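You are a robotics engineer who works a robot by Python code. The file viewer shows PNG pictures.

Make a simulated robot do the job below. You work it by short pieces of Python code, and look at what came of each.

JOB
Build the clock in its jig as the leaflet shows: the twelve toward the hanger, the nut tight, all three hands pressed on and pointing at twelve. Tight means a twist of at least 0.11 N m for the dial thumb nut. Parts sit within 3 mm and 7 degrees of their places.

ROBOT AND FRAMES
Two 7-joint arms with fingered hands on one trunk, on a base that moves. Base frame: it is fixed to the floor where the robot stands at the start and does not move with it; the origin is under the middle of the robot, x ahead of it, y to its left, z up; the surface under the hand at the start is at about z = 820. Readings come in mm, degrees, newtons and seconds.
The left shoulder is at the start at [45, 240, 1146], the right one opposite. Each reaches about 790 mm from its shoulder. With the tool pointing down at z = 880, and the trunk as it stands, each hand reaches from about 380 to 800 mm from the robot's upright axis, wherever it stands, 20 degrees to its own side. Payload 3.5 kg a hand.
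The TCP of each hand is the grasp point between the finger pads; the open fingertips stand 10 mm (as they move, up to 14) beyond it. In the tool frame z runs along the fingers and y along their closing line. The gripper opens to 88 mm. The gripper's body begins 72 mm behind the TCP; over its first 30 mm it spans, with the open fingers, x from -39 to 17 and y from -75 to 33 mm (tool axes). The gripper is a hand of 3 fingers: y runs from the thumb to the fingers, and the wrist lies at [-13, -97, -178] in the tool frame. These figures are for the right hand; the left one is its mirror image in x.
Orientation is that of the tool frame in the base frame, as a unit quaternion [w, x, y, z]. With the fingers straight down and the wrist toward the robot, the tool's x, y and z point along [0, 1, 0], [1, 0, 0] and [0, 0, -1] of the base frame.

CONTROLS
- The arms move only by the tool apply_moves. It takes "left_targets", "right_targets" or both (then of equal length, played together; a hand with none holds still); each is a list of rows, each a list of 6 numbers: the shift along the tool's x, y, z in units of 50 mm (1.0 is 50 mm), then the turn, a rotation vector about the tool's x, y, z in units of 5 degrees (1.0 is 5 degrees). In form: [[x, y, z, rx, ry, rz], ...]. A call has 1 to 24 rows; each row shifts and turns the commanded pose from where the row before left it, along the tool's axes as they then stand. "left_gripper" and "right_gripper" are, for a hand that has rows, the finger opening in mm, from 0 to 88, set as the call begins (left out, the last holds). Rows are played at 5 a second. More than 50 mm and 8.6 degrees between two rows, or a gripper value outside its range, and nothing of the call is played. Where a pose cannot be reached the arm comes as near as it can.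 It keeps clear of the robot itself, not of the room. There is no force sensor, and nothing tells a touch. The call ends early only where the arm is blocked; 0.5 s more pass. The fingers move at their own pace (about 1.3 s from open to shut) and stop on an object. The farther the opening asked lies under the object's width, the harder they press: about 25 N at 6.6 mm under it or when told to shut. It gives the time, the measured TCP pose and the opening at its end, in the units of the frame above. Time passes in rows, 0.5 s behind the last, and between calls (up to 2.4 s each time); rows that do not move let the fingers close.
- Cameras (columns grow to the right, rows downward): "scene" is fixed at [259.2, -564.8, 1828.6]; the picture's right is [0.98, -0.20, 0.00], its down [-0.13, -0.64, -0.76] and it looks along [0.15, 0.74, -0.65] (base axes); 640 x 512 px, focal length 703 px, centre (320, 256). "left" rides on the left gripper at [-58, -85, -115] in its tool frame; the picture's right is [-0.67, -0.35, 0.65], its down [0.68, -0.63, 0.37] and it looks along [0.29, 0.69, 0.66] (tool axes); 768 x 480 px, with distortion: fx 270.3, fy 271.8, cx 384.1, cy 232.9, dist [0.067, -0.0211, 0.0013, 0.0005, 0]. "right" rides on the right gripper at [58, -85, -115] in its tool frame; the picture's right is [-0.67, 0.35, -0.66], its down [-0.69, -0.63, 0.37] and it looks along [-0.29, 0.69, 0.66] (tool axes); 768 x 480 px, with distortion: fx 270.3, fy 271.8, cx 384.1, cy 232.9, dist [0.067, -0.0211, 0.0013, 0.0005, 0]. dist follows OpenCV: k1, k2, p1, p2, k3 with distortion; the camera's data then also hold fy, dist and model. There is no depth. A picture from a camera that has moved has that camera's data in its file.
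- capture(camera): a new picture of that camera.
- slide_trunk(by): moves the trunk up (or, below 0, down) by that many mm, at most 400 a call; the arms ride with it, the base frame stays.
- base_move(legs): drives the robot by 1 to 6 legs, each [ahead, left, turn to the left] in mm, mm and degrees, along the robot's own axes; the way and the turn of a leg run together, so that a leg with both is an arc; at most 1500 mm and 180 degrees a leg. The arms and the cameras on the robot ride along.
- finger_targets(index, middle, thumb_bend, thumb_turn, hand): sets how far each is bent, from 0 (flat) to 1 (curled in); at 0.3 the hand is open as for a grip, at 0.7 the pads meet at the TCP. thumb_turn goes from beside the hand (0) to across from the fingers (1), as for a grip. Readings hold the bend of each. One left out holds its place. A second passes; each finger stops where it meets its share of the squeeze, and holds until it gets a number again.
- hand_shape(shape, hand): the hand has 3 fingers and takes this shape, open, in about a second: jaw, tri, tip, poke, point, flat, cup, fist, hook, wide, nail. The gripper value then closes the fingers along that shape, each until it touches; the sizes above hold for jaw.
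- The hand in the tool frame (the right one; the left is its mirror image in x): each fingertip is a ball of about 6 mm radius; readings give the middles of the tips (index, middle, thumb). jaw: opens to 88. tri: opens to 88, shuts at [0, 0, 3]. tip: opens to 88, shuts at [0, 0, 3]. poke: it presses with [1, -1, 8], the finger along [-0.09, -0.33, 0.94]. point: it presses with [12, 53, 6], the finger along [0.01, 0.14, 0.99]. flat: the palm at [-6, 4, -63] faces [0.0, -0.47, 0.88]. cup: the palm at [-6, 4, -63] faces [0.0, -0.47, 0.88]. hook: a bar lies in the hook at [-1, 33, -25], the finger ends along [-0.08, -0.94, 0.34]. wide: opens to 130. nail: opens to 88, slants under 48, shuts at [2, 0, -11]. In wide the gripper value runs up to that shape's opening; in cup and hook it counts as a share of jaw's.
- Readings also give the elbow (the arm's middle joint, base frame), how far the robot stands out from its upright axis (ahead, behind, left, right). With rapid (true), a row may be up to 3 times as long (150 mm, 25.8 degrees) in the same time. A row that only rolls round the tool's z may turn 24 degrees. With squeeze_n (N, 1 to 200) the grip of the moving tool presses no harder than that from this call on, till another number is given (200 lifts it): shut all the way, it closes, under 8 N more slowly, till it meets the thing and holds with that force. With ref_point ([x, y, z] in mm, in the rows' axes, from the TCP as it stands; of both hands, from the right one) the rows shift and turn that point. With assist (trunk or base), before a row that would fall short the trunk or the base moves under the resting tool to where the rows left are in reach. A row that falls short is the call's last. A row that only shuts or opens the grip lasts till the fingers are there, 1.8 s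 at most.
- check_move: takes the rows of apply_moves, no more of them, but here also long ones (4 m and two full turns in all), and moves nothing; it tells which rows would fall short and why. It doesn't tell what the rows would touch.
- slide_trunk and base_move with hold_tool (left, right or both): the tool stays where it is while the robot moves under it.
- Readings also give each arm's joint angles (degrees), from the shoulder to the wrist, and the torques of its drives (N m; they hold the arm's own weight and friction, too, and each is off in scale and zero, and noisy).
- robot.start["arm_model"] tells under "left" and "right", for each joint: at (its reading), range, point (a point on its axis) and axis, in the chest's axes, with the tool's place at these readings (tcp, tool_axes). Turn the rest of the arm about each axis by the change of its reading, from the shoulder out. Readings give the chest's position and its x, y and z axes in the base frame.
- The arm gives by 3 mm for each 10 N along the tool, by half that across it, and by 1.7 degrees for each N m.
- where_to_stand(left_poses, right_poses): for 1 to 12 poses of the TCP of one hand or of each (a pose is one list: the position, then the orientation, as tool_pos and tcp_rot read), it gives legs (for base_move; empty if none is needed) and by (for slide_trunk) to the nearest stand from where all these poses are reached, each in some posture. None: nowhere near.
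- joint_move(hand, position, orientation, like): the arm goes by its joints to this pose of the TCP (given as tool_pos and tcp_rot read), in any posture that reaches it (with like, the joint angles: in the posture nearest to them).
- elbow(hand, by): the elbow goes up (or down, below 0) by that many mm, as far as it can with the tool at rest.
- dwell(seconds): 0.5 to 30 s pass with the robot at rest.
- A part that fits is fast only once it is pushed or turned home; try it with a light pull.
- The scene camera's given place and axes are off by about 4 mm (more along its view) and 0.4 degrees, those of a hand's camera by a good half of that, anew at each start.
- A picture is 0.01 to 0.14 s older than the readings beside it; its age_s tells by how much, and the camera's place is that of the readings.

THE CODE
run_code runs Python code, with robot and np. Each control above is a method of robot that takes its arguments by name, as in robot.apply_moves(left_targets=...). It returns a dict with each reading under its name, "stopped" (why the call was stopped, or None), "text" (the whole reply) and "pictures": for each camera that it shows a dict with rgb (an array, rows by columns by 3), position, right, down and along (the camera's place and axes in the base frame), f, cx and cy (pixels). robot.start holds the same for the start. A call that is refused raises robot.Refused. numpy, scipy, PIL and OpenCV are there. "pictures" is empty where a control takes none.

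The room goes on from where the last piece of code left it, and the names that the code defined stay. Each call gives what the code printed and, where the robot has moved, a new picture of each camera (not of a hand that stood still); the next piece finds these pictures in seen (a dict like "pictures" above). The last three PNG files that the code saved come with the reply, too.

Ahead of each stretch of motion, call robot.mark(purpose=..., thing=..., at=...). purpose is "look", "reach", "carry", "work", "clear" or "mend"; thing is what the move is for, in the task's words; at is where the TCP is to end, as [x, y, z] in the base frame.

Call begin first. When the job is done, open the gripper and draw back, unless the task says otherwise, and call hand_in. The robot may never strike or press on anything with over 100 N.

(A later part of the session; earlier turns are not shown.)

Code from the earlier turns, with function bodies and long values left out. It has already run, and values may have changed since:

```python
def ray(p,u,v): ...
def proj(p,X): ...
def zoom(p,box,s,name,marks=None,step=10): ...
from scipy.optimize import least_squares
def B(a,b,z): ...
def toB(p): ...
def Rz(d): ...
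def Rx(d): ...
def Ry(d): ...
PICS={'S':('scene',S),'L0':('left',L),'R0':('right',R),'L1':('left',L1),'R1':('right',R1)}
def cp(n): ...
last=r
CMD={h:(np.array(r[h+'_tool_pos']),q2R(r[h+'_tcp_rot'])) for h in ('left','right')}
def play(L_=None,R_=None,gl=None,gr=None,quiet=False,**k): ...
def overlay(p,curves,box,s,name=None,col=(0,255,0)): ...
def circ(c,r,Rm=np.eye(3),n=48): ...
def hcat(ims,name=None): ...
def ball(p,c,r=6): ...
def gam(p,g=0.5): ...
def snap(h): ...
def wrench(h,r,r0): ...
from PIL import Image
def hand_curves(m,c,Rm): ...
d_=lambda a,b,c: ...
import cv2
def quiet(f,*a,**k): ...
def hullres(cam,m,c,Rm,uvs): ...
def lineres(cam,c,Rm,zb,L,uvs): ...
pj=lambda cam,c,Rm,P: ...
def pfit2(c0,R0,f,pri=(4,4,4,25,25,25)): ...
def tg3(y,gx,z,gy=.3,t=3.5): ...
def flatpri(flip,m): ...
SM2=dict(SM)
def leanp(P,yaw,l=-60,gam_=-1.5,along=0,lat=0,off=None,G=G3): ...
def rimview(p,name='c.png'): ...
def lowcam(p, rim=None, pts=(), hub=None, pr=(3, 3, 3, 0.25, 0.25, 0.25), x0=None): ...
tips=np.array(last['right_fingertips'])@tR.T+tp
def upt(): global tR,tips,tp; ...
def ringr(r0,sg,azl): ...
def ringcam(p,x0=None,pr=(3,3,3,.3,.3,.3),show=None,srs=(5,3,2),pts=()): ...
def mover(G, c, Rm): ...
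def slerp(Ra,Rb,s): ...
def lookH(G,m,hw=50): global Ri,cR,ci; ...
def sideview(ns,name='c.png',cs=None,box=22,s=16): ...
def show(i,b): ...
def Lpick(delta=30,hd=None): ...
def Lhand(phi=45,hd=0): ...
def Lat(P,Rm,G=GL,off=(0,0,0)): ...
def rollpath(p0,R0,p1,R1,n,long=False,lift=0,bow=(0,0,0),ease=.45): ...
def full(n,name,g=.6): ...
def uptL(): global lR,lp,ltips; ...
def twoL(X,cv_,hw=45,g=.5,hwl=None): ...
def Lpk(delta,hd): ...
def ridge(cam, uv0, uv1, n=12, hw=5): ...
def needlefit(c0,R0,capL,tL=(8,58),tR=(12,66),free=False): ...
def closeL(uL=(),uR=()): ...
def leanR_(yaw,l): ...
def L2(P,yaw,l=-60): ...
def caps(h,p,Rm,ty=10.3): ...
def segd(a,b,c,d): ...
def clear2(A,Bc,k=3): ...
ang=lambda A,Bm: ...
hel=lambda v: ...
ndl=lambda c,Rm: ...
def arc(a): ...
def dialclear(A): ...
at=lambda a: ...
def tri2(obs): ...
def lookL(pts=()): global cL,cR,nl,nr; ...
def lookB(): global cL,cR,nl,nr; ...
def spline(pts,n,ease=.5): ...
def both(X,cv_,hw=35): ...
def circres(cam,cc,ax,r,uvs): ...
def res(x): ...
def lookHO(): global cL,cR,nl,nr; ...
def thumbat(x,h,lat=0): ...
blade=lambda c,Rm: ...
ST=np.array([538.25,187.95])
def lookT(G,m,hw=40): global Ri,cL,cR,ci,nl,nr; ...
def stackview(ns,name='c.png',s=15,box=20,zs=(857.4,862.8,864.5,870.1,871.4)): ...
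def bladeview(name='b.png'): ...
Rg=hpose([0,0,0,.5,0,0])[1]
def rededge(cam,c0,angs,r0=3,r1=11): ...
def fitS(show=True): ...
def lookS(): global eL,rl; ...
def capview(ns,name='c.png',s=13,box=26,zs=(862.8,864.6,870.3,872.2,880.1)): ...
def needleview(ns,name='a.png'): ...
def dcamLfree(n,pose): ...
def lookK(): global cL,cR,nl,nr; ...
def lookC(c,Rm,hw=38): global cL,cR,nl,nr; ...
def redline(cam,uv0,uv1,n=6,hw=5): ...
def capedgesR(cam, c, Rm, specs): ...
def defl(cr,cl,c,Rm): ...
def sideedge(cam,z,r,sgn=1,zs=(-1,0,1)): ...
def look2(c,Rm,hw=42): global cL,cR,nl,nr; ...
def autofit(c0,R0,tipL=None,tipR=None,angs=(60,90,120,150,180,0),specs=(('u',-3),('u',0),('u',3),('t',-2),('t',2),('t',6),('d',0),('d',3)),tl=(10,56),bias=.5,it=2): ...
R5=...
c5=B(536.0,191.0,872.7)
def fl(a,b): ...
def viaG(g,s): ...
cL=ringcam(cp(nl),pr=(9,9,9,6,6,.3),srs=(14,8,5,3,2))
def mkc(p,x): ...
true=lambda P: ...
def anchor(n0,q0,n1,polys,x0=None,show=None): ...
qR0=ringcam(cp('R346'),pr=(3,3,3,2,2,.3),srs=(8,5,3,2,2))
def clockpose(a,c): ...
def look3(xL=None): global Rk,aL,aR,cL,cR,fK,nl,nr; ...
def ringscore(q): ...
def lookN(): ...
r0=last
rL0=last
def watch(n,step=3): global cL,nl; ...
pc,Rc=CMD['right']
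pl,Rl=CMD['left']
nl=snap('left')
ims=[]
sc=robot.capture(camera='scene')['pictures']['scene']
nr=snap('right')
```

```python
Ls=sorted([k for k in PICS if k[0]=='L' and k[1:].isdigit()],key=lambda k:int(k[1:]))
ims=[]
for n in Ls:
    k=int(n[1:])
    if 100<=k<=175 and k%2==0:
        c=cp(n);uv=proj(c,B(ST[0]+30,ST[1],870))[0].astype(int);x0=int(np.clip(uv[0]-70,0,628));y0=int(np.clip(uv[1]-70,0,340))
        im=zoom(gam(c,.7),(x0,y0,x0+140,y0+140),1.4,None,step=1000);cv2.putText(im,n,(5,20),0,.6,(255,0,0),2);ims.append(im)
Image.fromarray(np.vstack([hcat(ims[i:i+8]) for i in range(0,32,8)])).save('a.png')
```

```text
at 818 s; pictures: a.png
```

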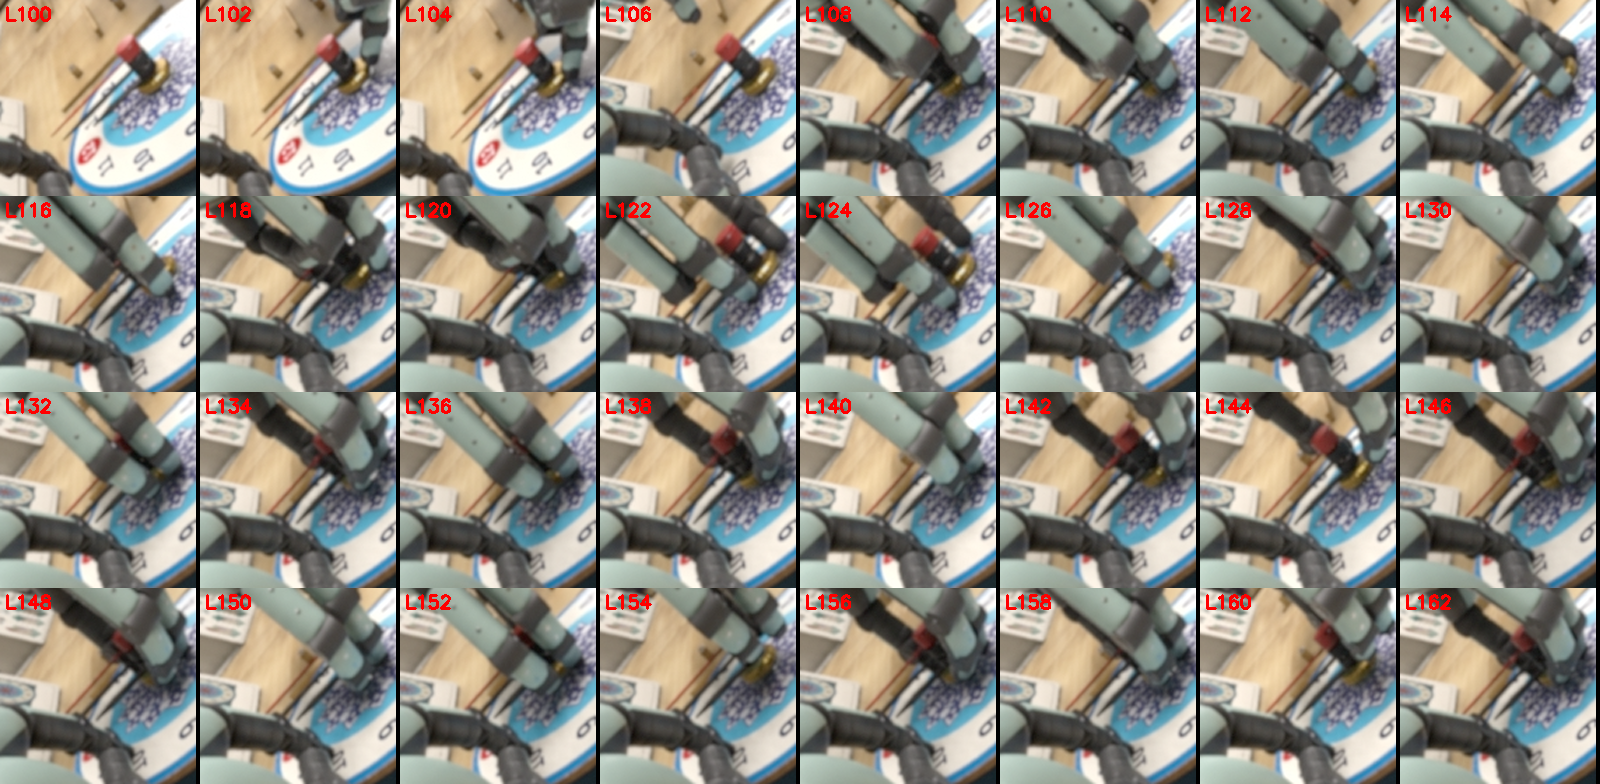

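```python
ims=[]
for k in range(98,106):
    n='L%d'%k;c=cp(n);uv=proj(c,B(ST[0]+35,ST[1],870))[0].astype(int);im=zoom(gam(c,.7),(uv[0]-45,uv[1]-45,uv[0]+50,uv[1]+40),4,None,step=1000);cv2.putText(im,n,(5,20),0,.6,(255,0,0),2);ims.append(im)
Image.fromarray(np.vstack([hcat(ims[i:i+4]) for i in (0,4)])).save('a.png')
ims=[]
for k in range(270,284):
    n='L%d'%k;c=cp(n);uv=proj(c,B(ST[0]+30,ST[1],870))[0].astype(int);im=zoom(gam(c,.7),(uv[0]-38,uv[1]-40,uv[0]+38,uv[1]+40),4,None,step=1000);cv2.putText(im,n,(5,20),0,.6,(255,0,0),2);ims.append(im)
Image.fromarray(np.vstack([hcat(ims[i:i+5]) for i in (0,5,9)])).save('b.png')
```

```text
at 818 s; pictures: a.png, b.png
```

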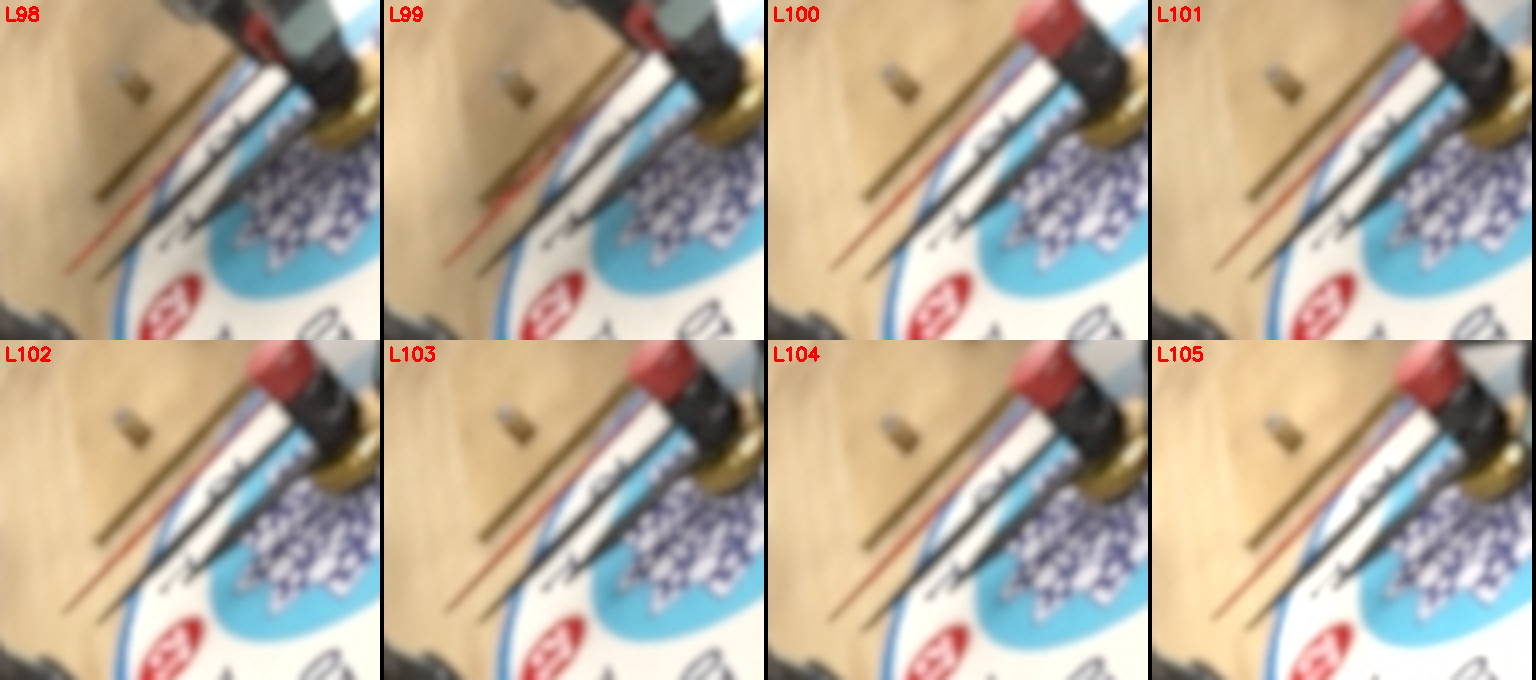

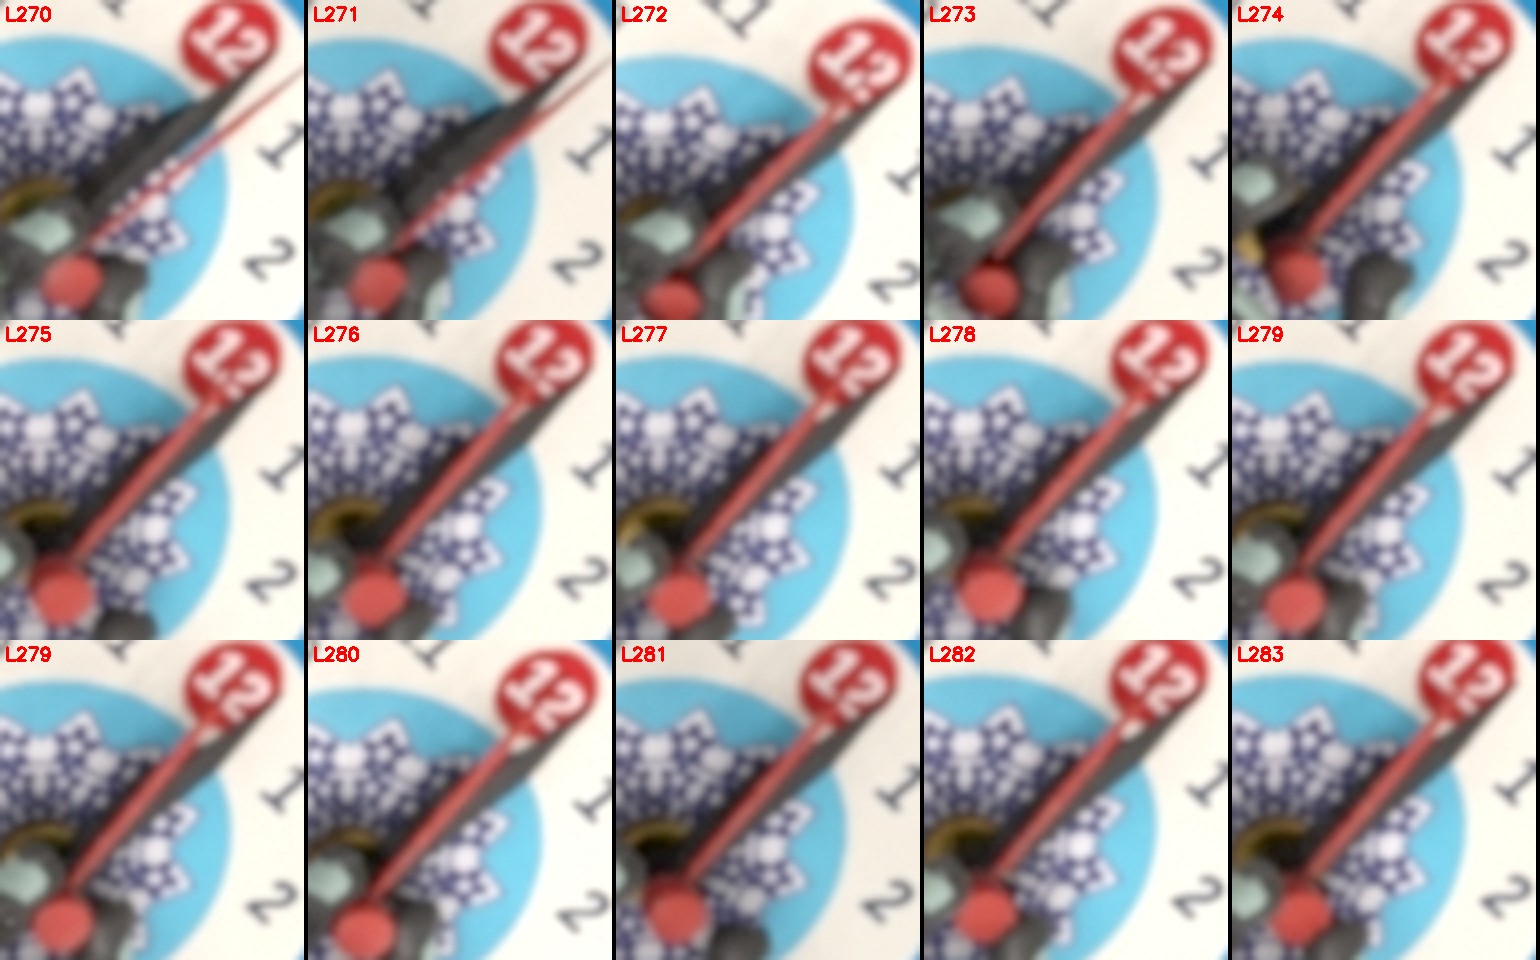

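```python
pc,Rc=CMD['right'];pl,Rl=CMD['left']
play(R_=[(pc+d_(0,0,-z),Rc) for z in (1.5,3,4.5,5)],L_=[(pl+d_(1,-3,6)*s,Rl) for s in (0,.1,.3,.55,.8,1)])
watch(4,3);uptL();print('F right',wrench('right',last,r0).round(1),'F left',wrench('left',last,rL0).round(1))
uv=proj(cL,B(*ST,874))[0].astype(int)
Image.fromarray(overlay(gam(cL,.55),hand_curves(SM2,c5,Rz(4.5)@R5)[:3]+[circ(B(*ST,870.3),6.1),circ(B(*ST,871.5),2)],(uv[0]-32,uv[1]-27,uv[0]+25,uv[1]+31),12)).save('b.png')
```

```text
t 823.0 chest [20.9, 122.8, 1148.1]
left [454.  402.7 876.9] B [572.5  201.31 876.9 ] err [-1.19 -2.64 -1.4 ] rot err [ 0.11 -0.19 -0.39] w 0.0 
   q [114.5, 42.6, -127.5, 91.6, -66.1, 46.9, -56.5] el [219.3, 537.1, 1257.9] tips [[-3.5, -11.2, -2.2], [8.7, -2.0, -44.0], [4.7, 6.9, -1.6]]
right [428.1 375.7 852.8] B [538.32 186.1  852.8 ] err [-0.11 -1.65 15.6 ] rot err [ 2.41 -0.89 -0.2 ] w 27.1 
   q [69.8, 31.6, -89.1, 106.5, -1.6, -52.1, 35.8] el [442.2, -39.6, 1031.2] tips [[-0.7, 20.1, 2.6], [-7.9, -2.8, -40.6], [-3.9, -19.8, 2.3]]
L346 [ 0.2 -1.8 -2.   0.3  0.2  0. ]
L349 [ 0.3 -1.8 -2.1  0.3  0.2  0. ]
L352 [ 0.2 -1.8 -2.1  0.3  0.2  0. ]
L355 [ 0.4 -1.8 -2.2  0.2  0.2  0. ]
L idx [576.47 195.4  885.8 ] thumb [568.41 207.9  872.61] GL [573.04 199.91 874.6 ] cmd-true [1.56 1.45 1.96] [[-3.5, -11.2, -2.2], [8.7, -2.0, -44.0], [4.7, 6.9, -1.6]] 0.0
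F right [ 2.3 -3.8 45.2] F left [-0.3 -0.1 -0.4]
at 826 s; pictures: scene, left, a.png, b.png
```

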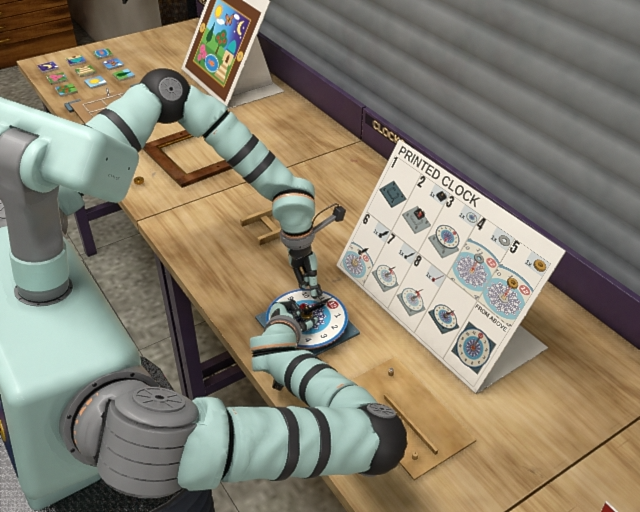

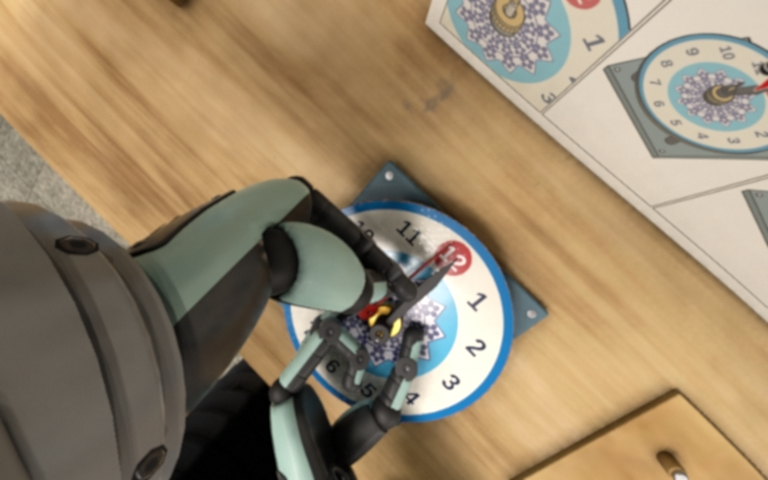

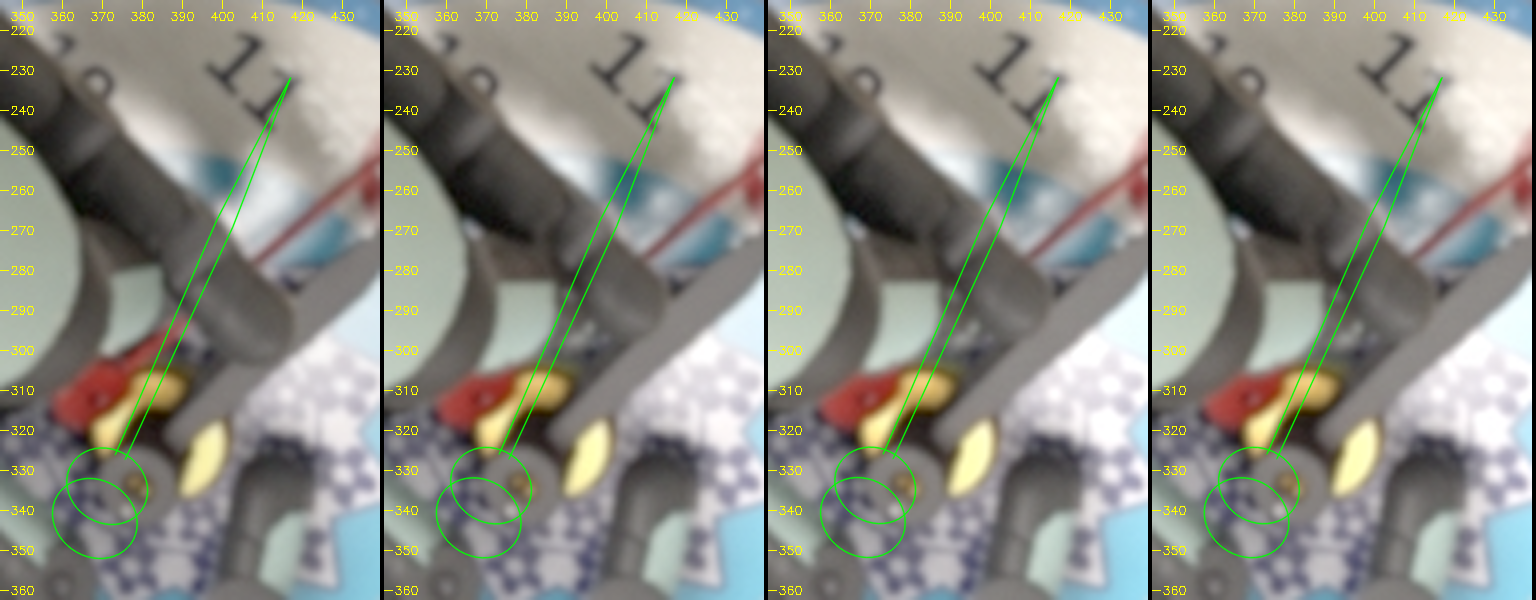

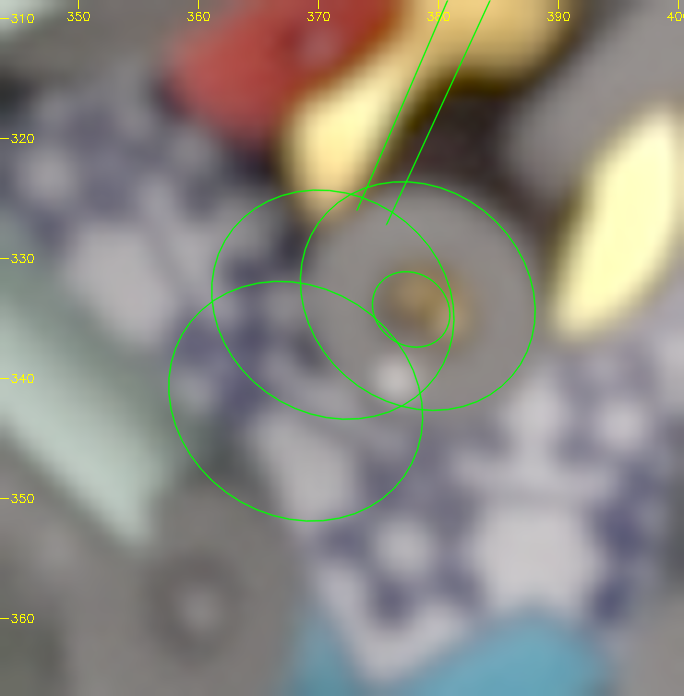

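```python
nl=snap('left');nr=snap('right');cL=ringcam(cp(nl),x0=cL['x'],pr=(9,9,9,5,5,.3),srs=(8,5,3,2))
Image.fromarray(zoom(gam(cL,.6),(320,230,470,380),7,None)).save('a.png')
Image.fromarray(zoom(gam(cp(nr),.45),(330,220,430,340),8,None)).save('b.png')
sc=robot.capture(camera='scene')['pictures']['scene'];Image.fromarray(zoom(gam(sc,.7),(275,275,355,345),12,None)).save('c.png')
```

```text
ringcam [-0.02 -1.89 -1.81  0.34  0.12  0.  ] n 211 mad 0.93 sd [0.71 0.71 0.63]
at 826 s; pictures: a.png, b.png, c.png
```

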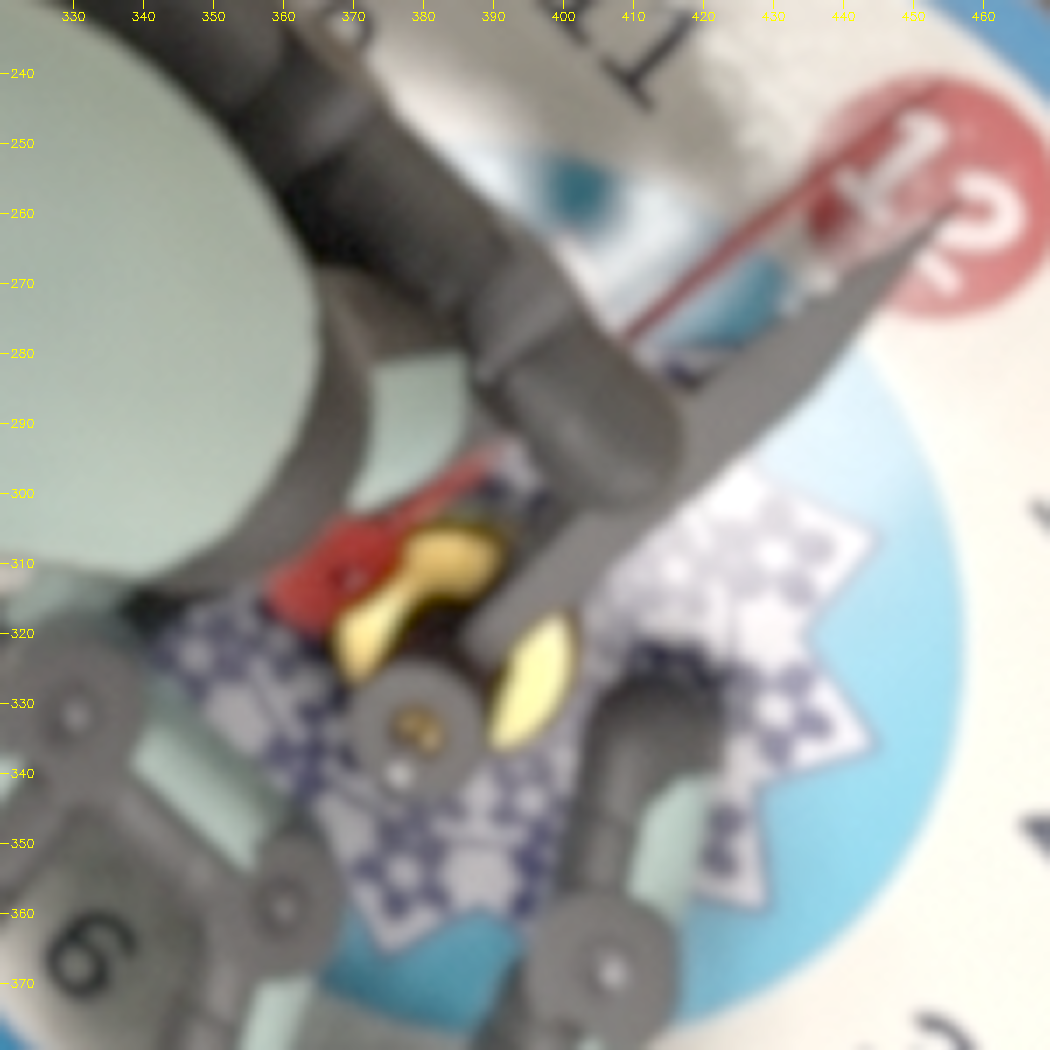

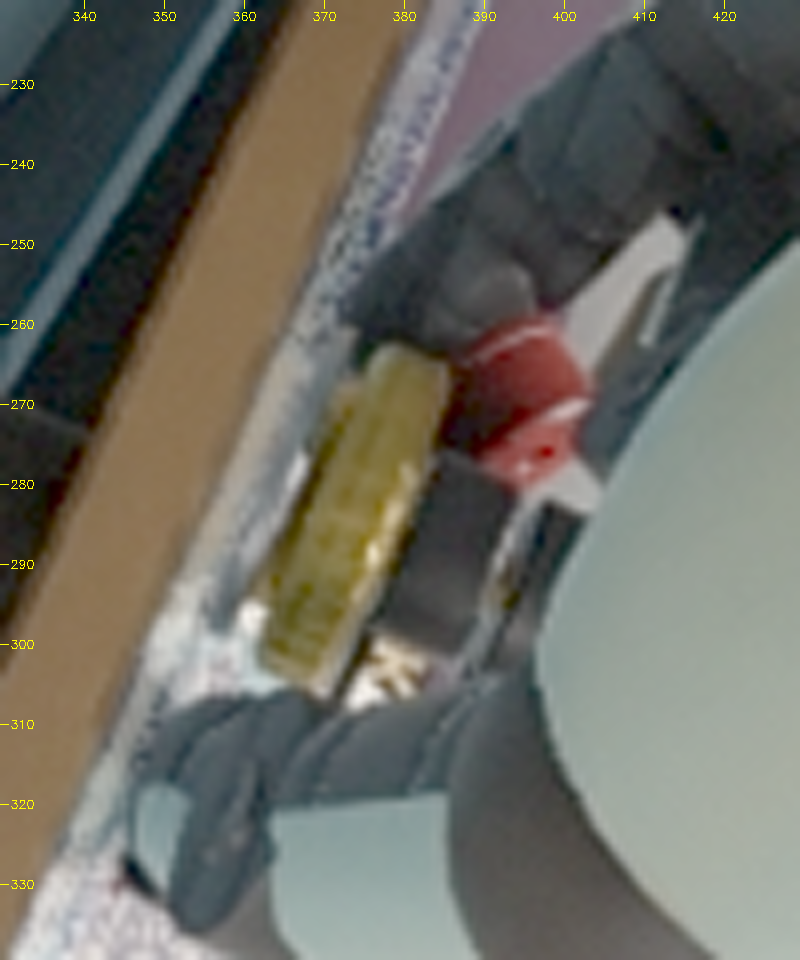

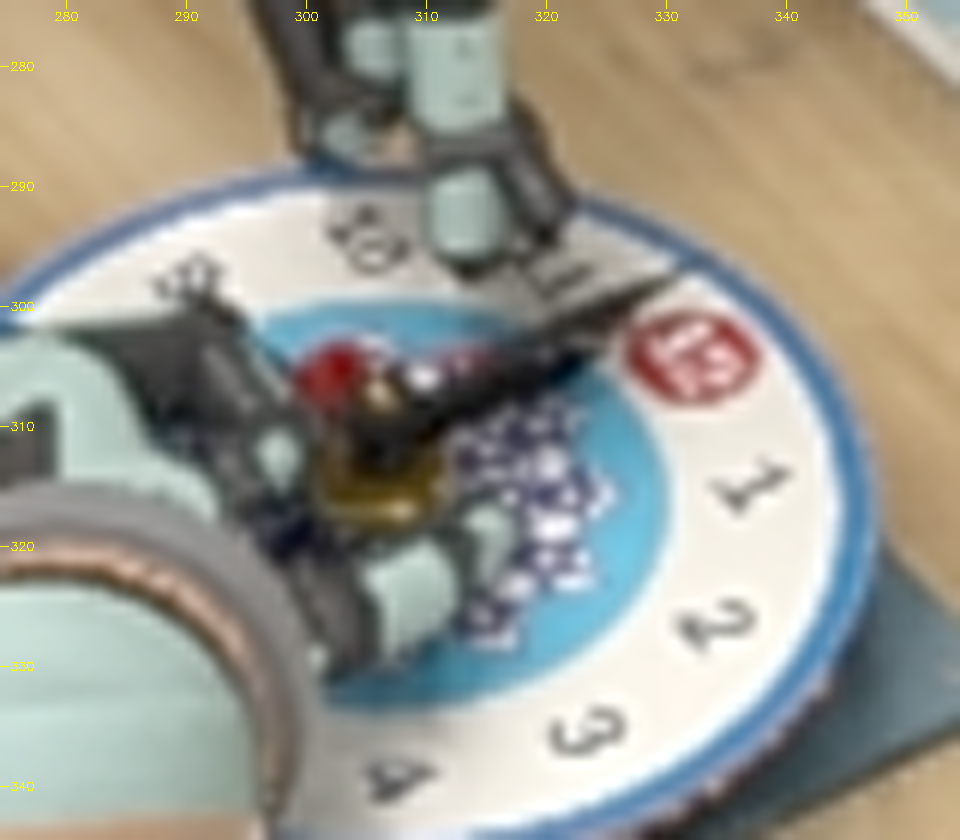

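```python
cR=mkc(cp(nr),[-.5,1.5,-1.5,.3,.2,0]);cR['x']=np.array([-.5,1.5,-1.5,.3,.2,0])
cR=ringcam(cp(nr),x0=cR['x'],pr=(3,3,3,2,2,.3),srs=(8,5,3,2));upt();uptL()
from scipy.spatial.transform import Rotation as Rot
def rollR(hd,roll,pitch=0): return Rz(hd)@Rg@Rot.from_euler('yx',[0,0]).as_matrix()@Ry(pitch)@Rx(roll)
def f(c,Rm):
    return np.r_[(pj(cL,c,Rm,[0,0,0])-[369.3,312])/.6,(pj(cR,c,Rm,[0,0,0])-[397.3,276])/1.,lineres(cL,c,Rm,.94,62,np.array([(380,302.7),(388,296.5),(412,275.5),(425,264.8),(440,252.3)]))/.6,(pj(cL,c,Rm,[68.5,0,.94])-[454,241.5])/2,
      hullres(cR,SM2,c,Rm,[(390,262.5),(397,259.5),(401,264),(403.3,270.5),(400,277)])/.6,hullres(cL,SM2,c,Rm,[(357.8,314),(364,320.3)])/.7,(toB(c+Rm@[68.5,0,.94])[2]-848)/2.]
cF,RF=pfit2(B(538,200,864),rollR(-3,-125,12),f,pri=(6,6,6,30,30,30));print('axis',toB(RF[:,2]).round(2),'centre',toB(cF+RF[:,2]*3.95).round(1),'tip',toB(cF+RF@[68.5,0,.94]).round(1))
ex=[circ(B(*ST,857.2),12.5),circ(B(*ST,851.5),12.5),circ(B(*ST,862.8),6.1)]
Image.fromarray(overlay(gam(cL,.6),hand_curves(SM2,cF,RF)+ex+[ball(cL,tips[0],5.5)],(320,230,470,380),7)).save('a.png')
Image.fromarray(overlay(gam(cR,.45),hand_curves(SM2,cF,RF)+ex+[ball(cR,tips[0],5.5)],(330,220,430,340),8)).save('b.png')
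```

```text
ringcam [-0.77  0.4  -7.65  3.52 -1.72  0.02] n 16 mad 0.64 sd [0.61 0.62 0.98]
R360 L358 idx [537.99 205.83 855.98] thumb [543.34 166.17 855.24] G3 [539.85 185.81 853.44] cmd-true [  1.45   1.89 -17.54] [[-0.7, 20.1, 2.6], [-7.9, -2.8, -40.6], [-3.9, -19.8, 2.3]] 27.1
L idx [576.36 195.42 886.05] thumb [568.33 207.93 872.85] GL [572.96 199.93 874.85] cmd-true [1.64 1.43 1.72] [[-3.5, -11.2, -2.2], [8.7, -2.0, -44.0], [4.7, 6.9, -1.6]] 0.0
foot [541.71 200.38 868.57] heading -6.7 blade rise -17.2 axis [-0.14  0.7  -0.7 ] 
  sd [0.3 0.4 0.4 3.8 2.1 1.1] res [-1.6  2.2 -2.1  1.2  0.9  1.5 -0.  -0.  -0.3 -0.1 -0.1 -0.4  2.3  1.6 -0.1 -0.2 -0.9  0.1 -0.2]
axis [-0.14  0.7  -0.7 ] centre [541.2 203.1 865.8] tip [606.6 193.4 847.6]
at 826 s; pictures: a.png, b.png
```

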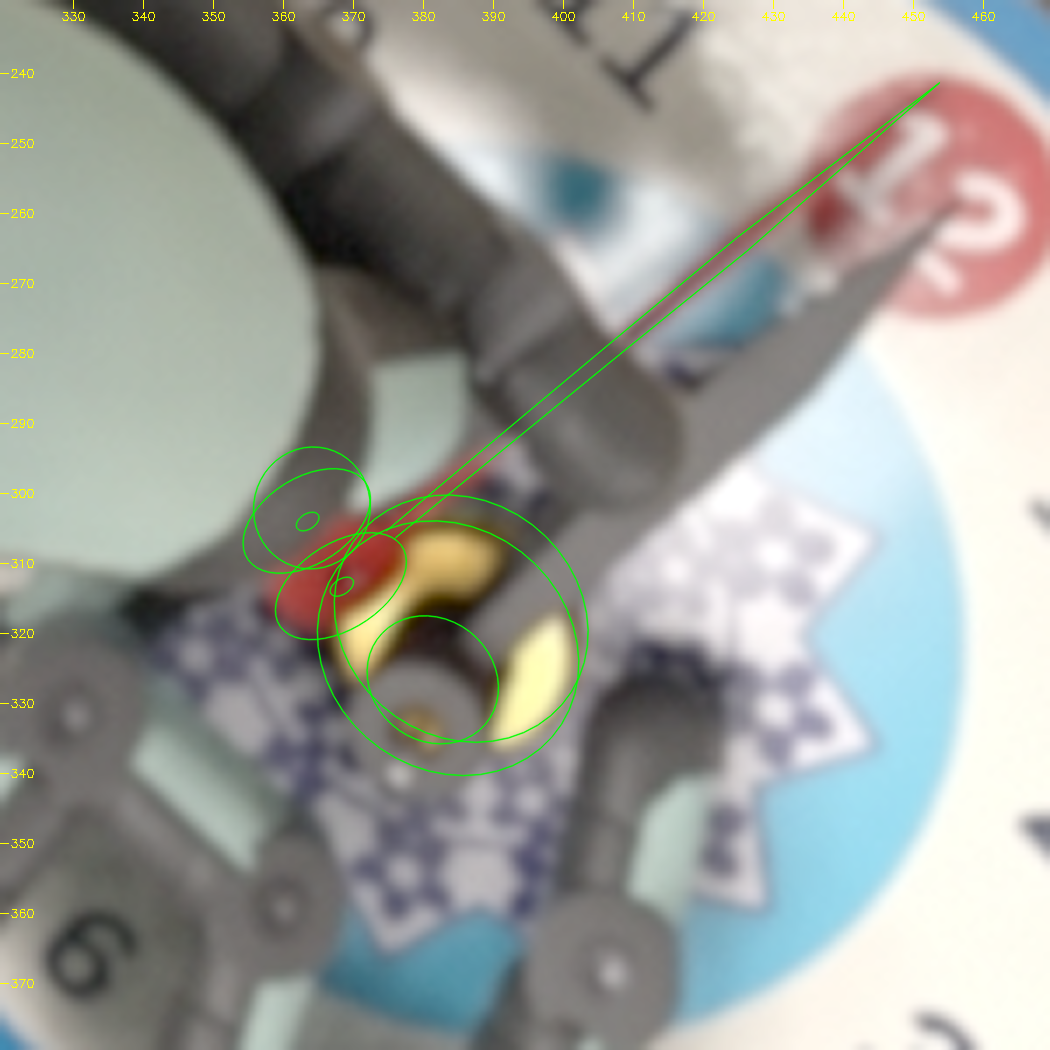

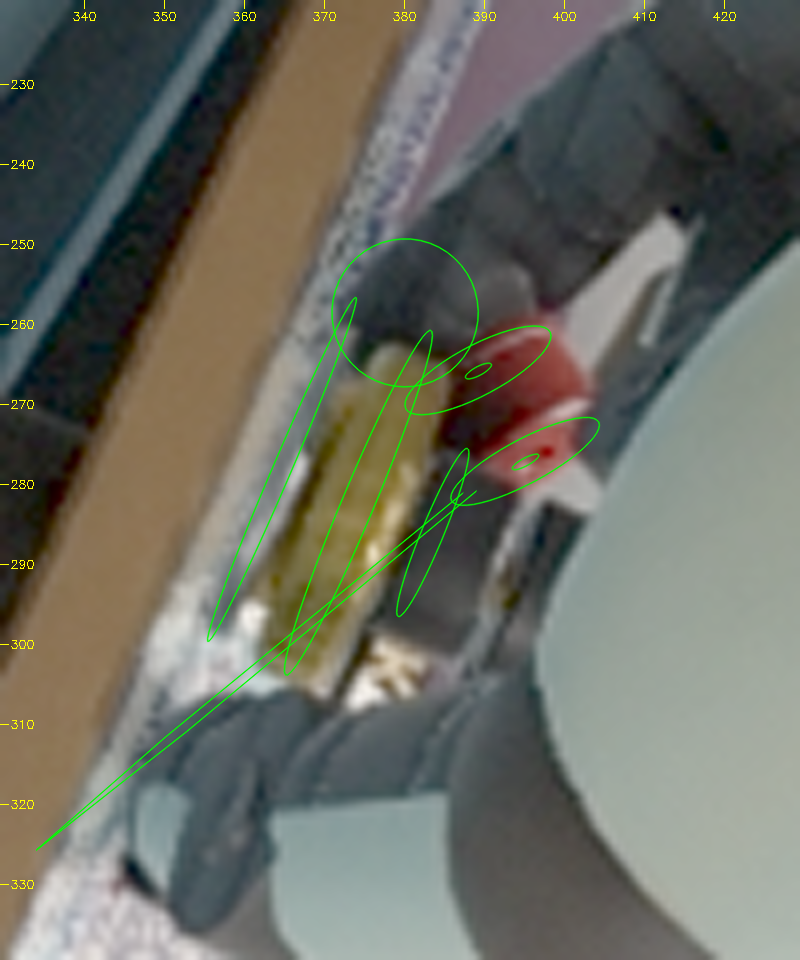

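```python
def onz(q,uv,z):o,d=ray(q,*uv);return o+d*(z-o[2])/d[2]
SCN=onz(qR0,(96,195.5),826.6);SCF=onz(qR0,(376.8,105.8),826.6);print(toB(SCN),toB(SCF))
Image.fromarray(zoom(gam(cp(nr),.55),(120,60,470,480),3,None,step=20)).save('c.png')
x=least_squares(lambda x:np.r_[(proj(mkc(cp(nr),x),B(*ST,863.7))[0]-[392.6,293])/.5,(x-[-.5,1.5,-1.5,.3,.2,0])/[1.5,3,3,.5,.5,.2]],np.zeros(6)).x;print(x)
cR=mkc(cp(nr),x);cR['x']=x;upt();print(proj(cR,np.array([SCN,SCF])))
cF,RF=pfit2(B(538,200,864),rollR(-3,-125,12),f,pri=(6,6,6,30,30,30));print('axis',toB(RF[:,2]).round(2),'centre',toB(cF+RF[:,2]*3.95).round(1),'tip',toB(cF+RF@[68.5,0,.94]).round(1))
Image.fromarray(overlay(gam(cL,.6),hand_curves(SM2,cF,RF)+ex+[ball(cL,tips[0],5.5)],(320,230,470,380),7)).save('a.png')
Image.fromarray(overlay(gam(cR,.45),hand_curves(SM2,cF,RF)+ex+[ball(cR,tips[0],5.5),circ(B(*ST,847.5),20)],(330,220,430,340),8)).save('b.png')
```

```text
[472.12 121.81 826.6 ] [472.81 257.9  826.6 ]
[-0.67  2.5  -2.45  0.23  0.23  0.01]
R360 L358 idx [538.45 208.2  850.39] thumb [543.79 168.53 850.96] G3 [540.19 188.1  848.57] cmd-true [  1.11  -0.4  -12.67] [[-0.7, 20.1, 2.6], [-7.9, -2.8, -40.6], [-3.9, -19.8, 2.3]] 27.1
[[243.75 283.57]
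 [397.69 112.44]]
foot [538.51 199.55 863.02] heading -5.6 blade rise -12.4 axis [-0.12  0.58 -0.8 ] 
  sd [0.3 0.4 0.4 4.2 2.3 1. ] res [-1.5  2.2 -1.1  1.3  0.6  1.2 -0.1 -0.  -0.2 -1.2  0.7 -0.6  1.5  1.6 -1.7 -0.3  0.4  0.2 -0.3]
axis [-0.12  0.58 -0.8 ] centre [538.  201.9 859.8] tip [605.  193.5 847.5]
at 826 s; pictures: c.png, a.png, b.png
```

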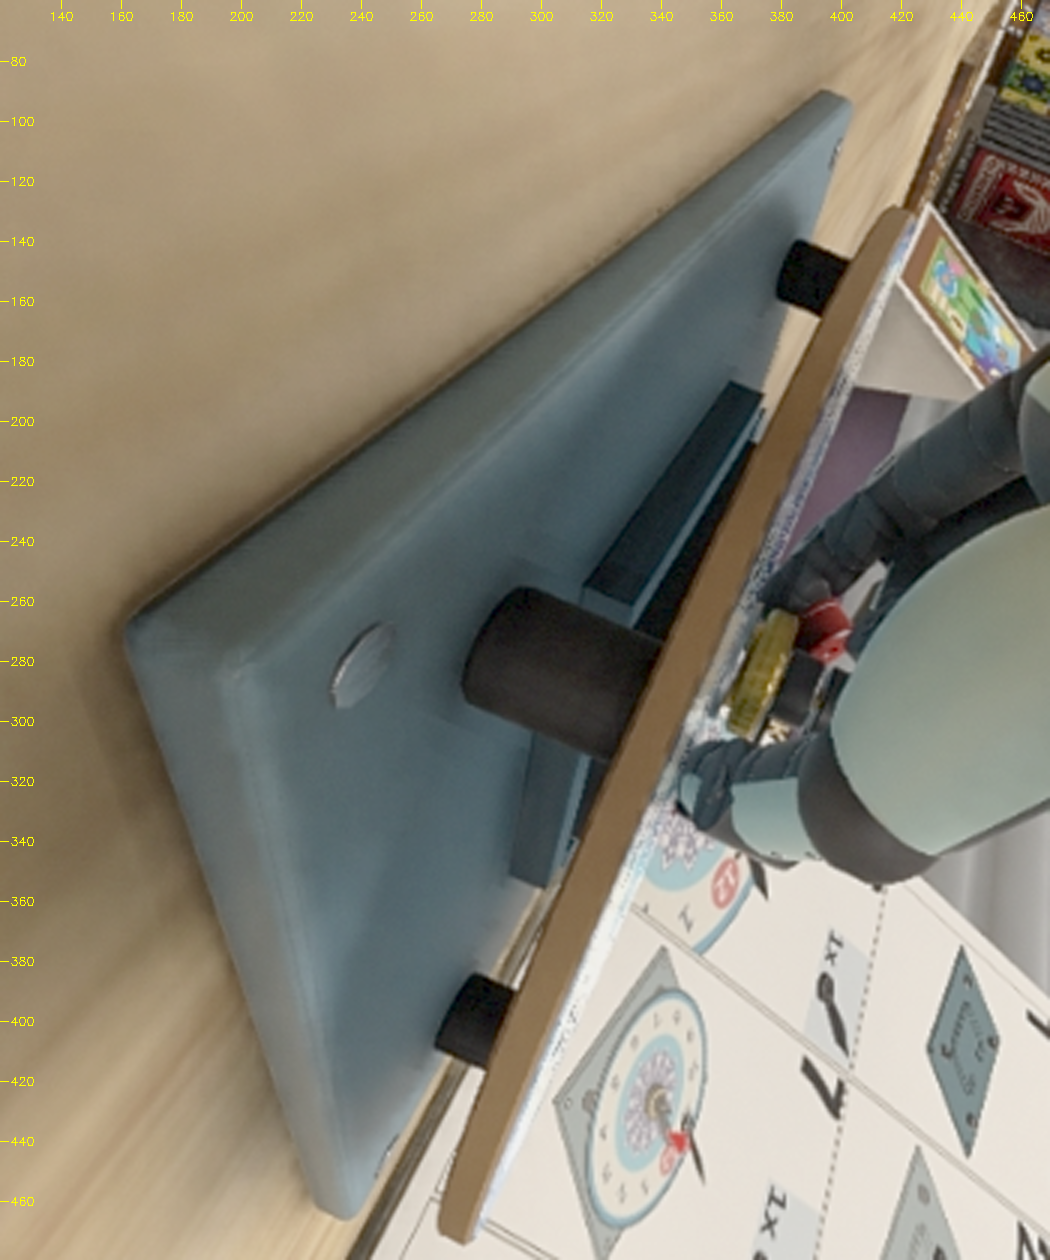

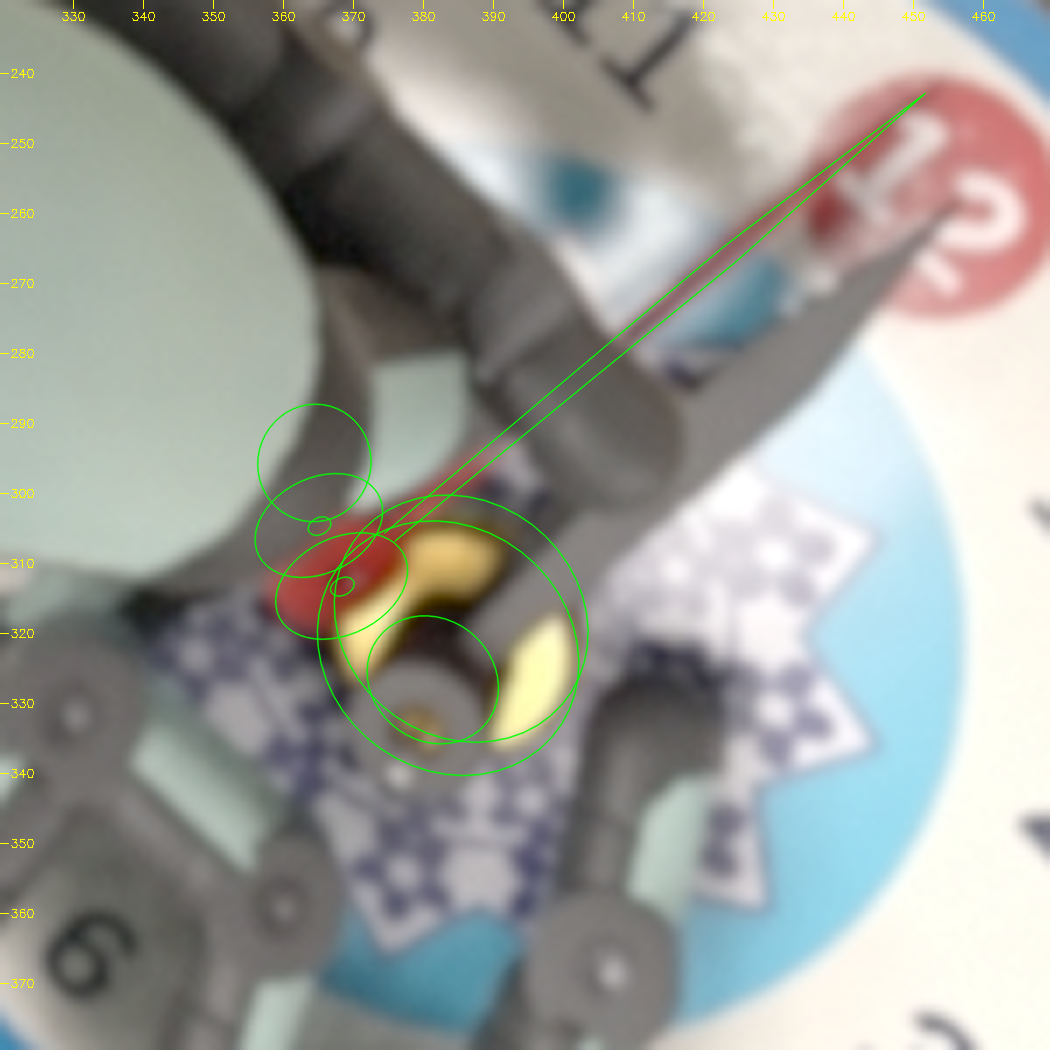

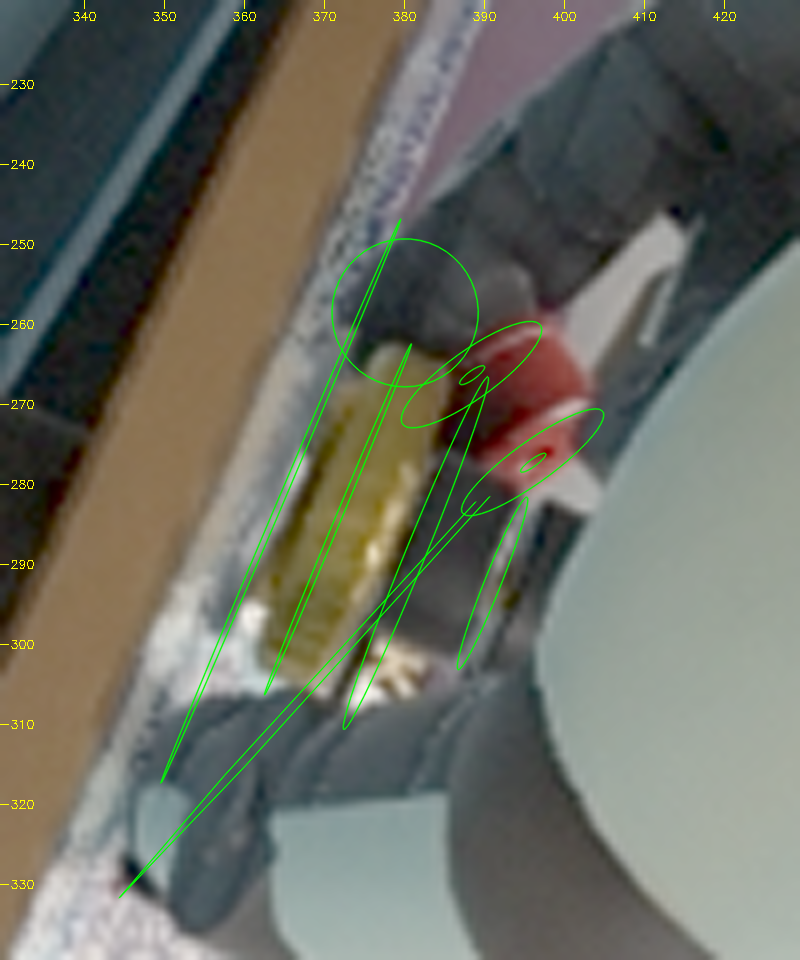

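```python
pc,Rc=CMD['right'];pl,Rl=CMD['left']
robot.mark(purpose='mend',thing='second hand (came off and lies against the nut), let it down on the dial',at=[float(v) for v in pc+[0,0,16]])
ss=(.08,.24,.44,.64,.82,.94,1)
play(R_=[(pc+d_(0,0,16.2)*s,Rc) for s in ss],L_=[(pl+d_(-4,34,10)*np.array([s,s,min(1,s*1.6)]),Rl) for s in ss],gr=34.5)
def lookF(box=(340,275,480,385)):
    global nr,nl,cL,cR
    nl=snap('left');nr=snap('right');cL=ringcam(cp(nl),pr=(3,3,3,2,2,.3),srs=(8,5,3,2));cR=mkc(cp(nr),xR);cR['x']=xR;upt();print('F right',wrench('right',last,r0).round(1))
    uv=proj(cL,B(552,205,855))[0].astype(int)
    Image.fromarray(overlay(gam(cL,.6),exn+[ball(cL,tips[0],5.5)],(uv[0]-62,uv[1]-55,uv[0]+68,uv[1]+50),8)).save('a.png')
    Image.fromarray(overlay(gam(cR,.42),exn+[ball(cR,tips[0],5.5),circ(B(*ST,862.8),6.1)],(335,225,425,325),10)).save('b.png')
xR=np.array([-.67,2.3,-1.,.1,.15,0]);exn=[circ(B(*ST,855),11.8)]
lookF()
```

```text
t 829.1 chest [24.5, 126.3, 1147.7]
left [439.6 433.4 887.1] B [570.77 235.17 887.1 ] err [ 0.96 -1.91 -1.2 ] rot err [-0.   -0.16 -0.3 ] w 0.0 
   q [116.2, 48.4, -128.8, 95.5, -67.2, 47.4, -58.8] el [193.4, 556.8, 1272.2] tips [[-4.2, -13.5, -4.1], [8.7, -2.0, -44.0], [5.3, 7.2, -1.8]]
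right [426.7 375.2 854.7] B [536.83 186.16 854.7 ] err [-1.51 -2.15  1.3 ] rot err [ 0.27 -0.05  0.06] w 24.9 
   q [71.7, 32.1, -89.6, 108.1, 3.1, -53.4, 34.4] el [445.8, -37.7, 1042.5] tips [[0.2, 19.0, 2.9], [-7.1, -2.3, -44.8], [-1.8, -17.0, 2.5]]
ringcam [-0.87  0.67 -0.36  0.16 -0.19 -0.02] n 233 mad 0.97 sd [0.71 0.68 0.51]
R361 L359 idx [535.99 208.14 851.22] thumb [540.48 172.37 852.01] G3 [537.87 189.08 850.94] cmd-true [ 3.43 -1.38  1.16] [[0.2, 19.0, 2.9], [-7.1, -2.3, -44.8], [-1.8, -17.0, 2.5]] 24.9
F right [-1.  -0.6  6.1]
at 829 s; pictures: scene, left, a.png, b.png
```

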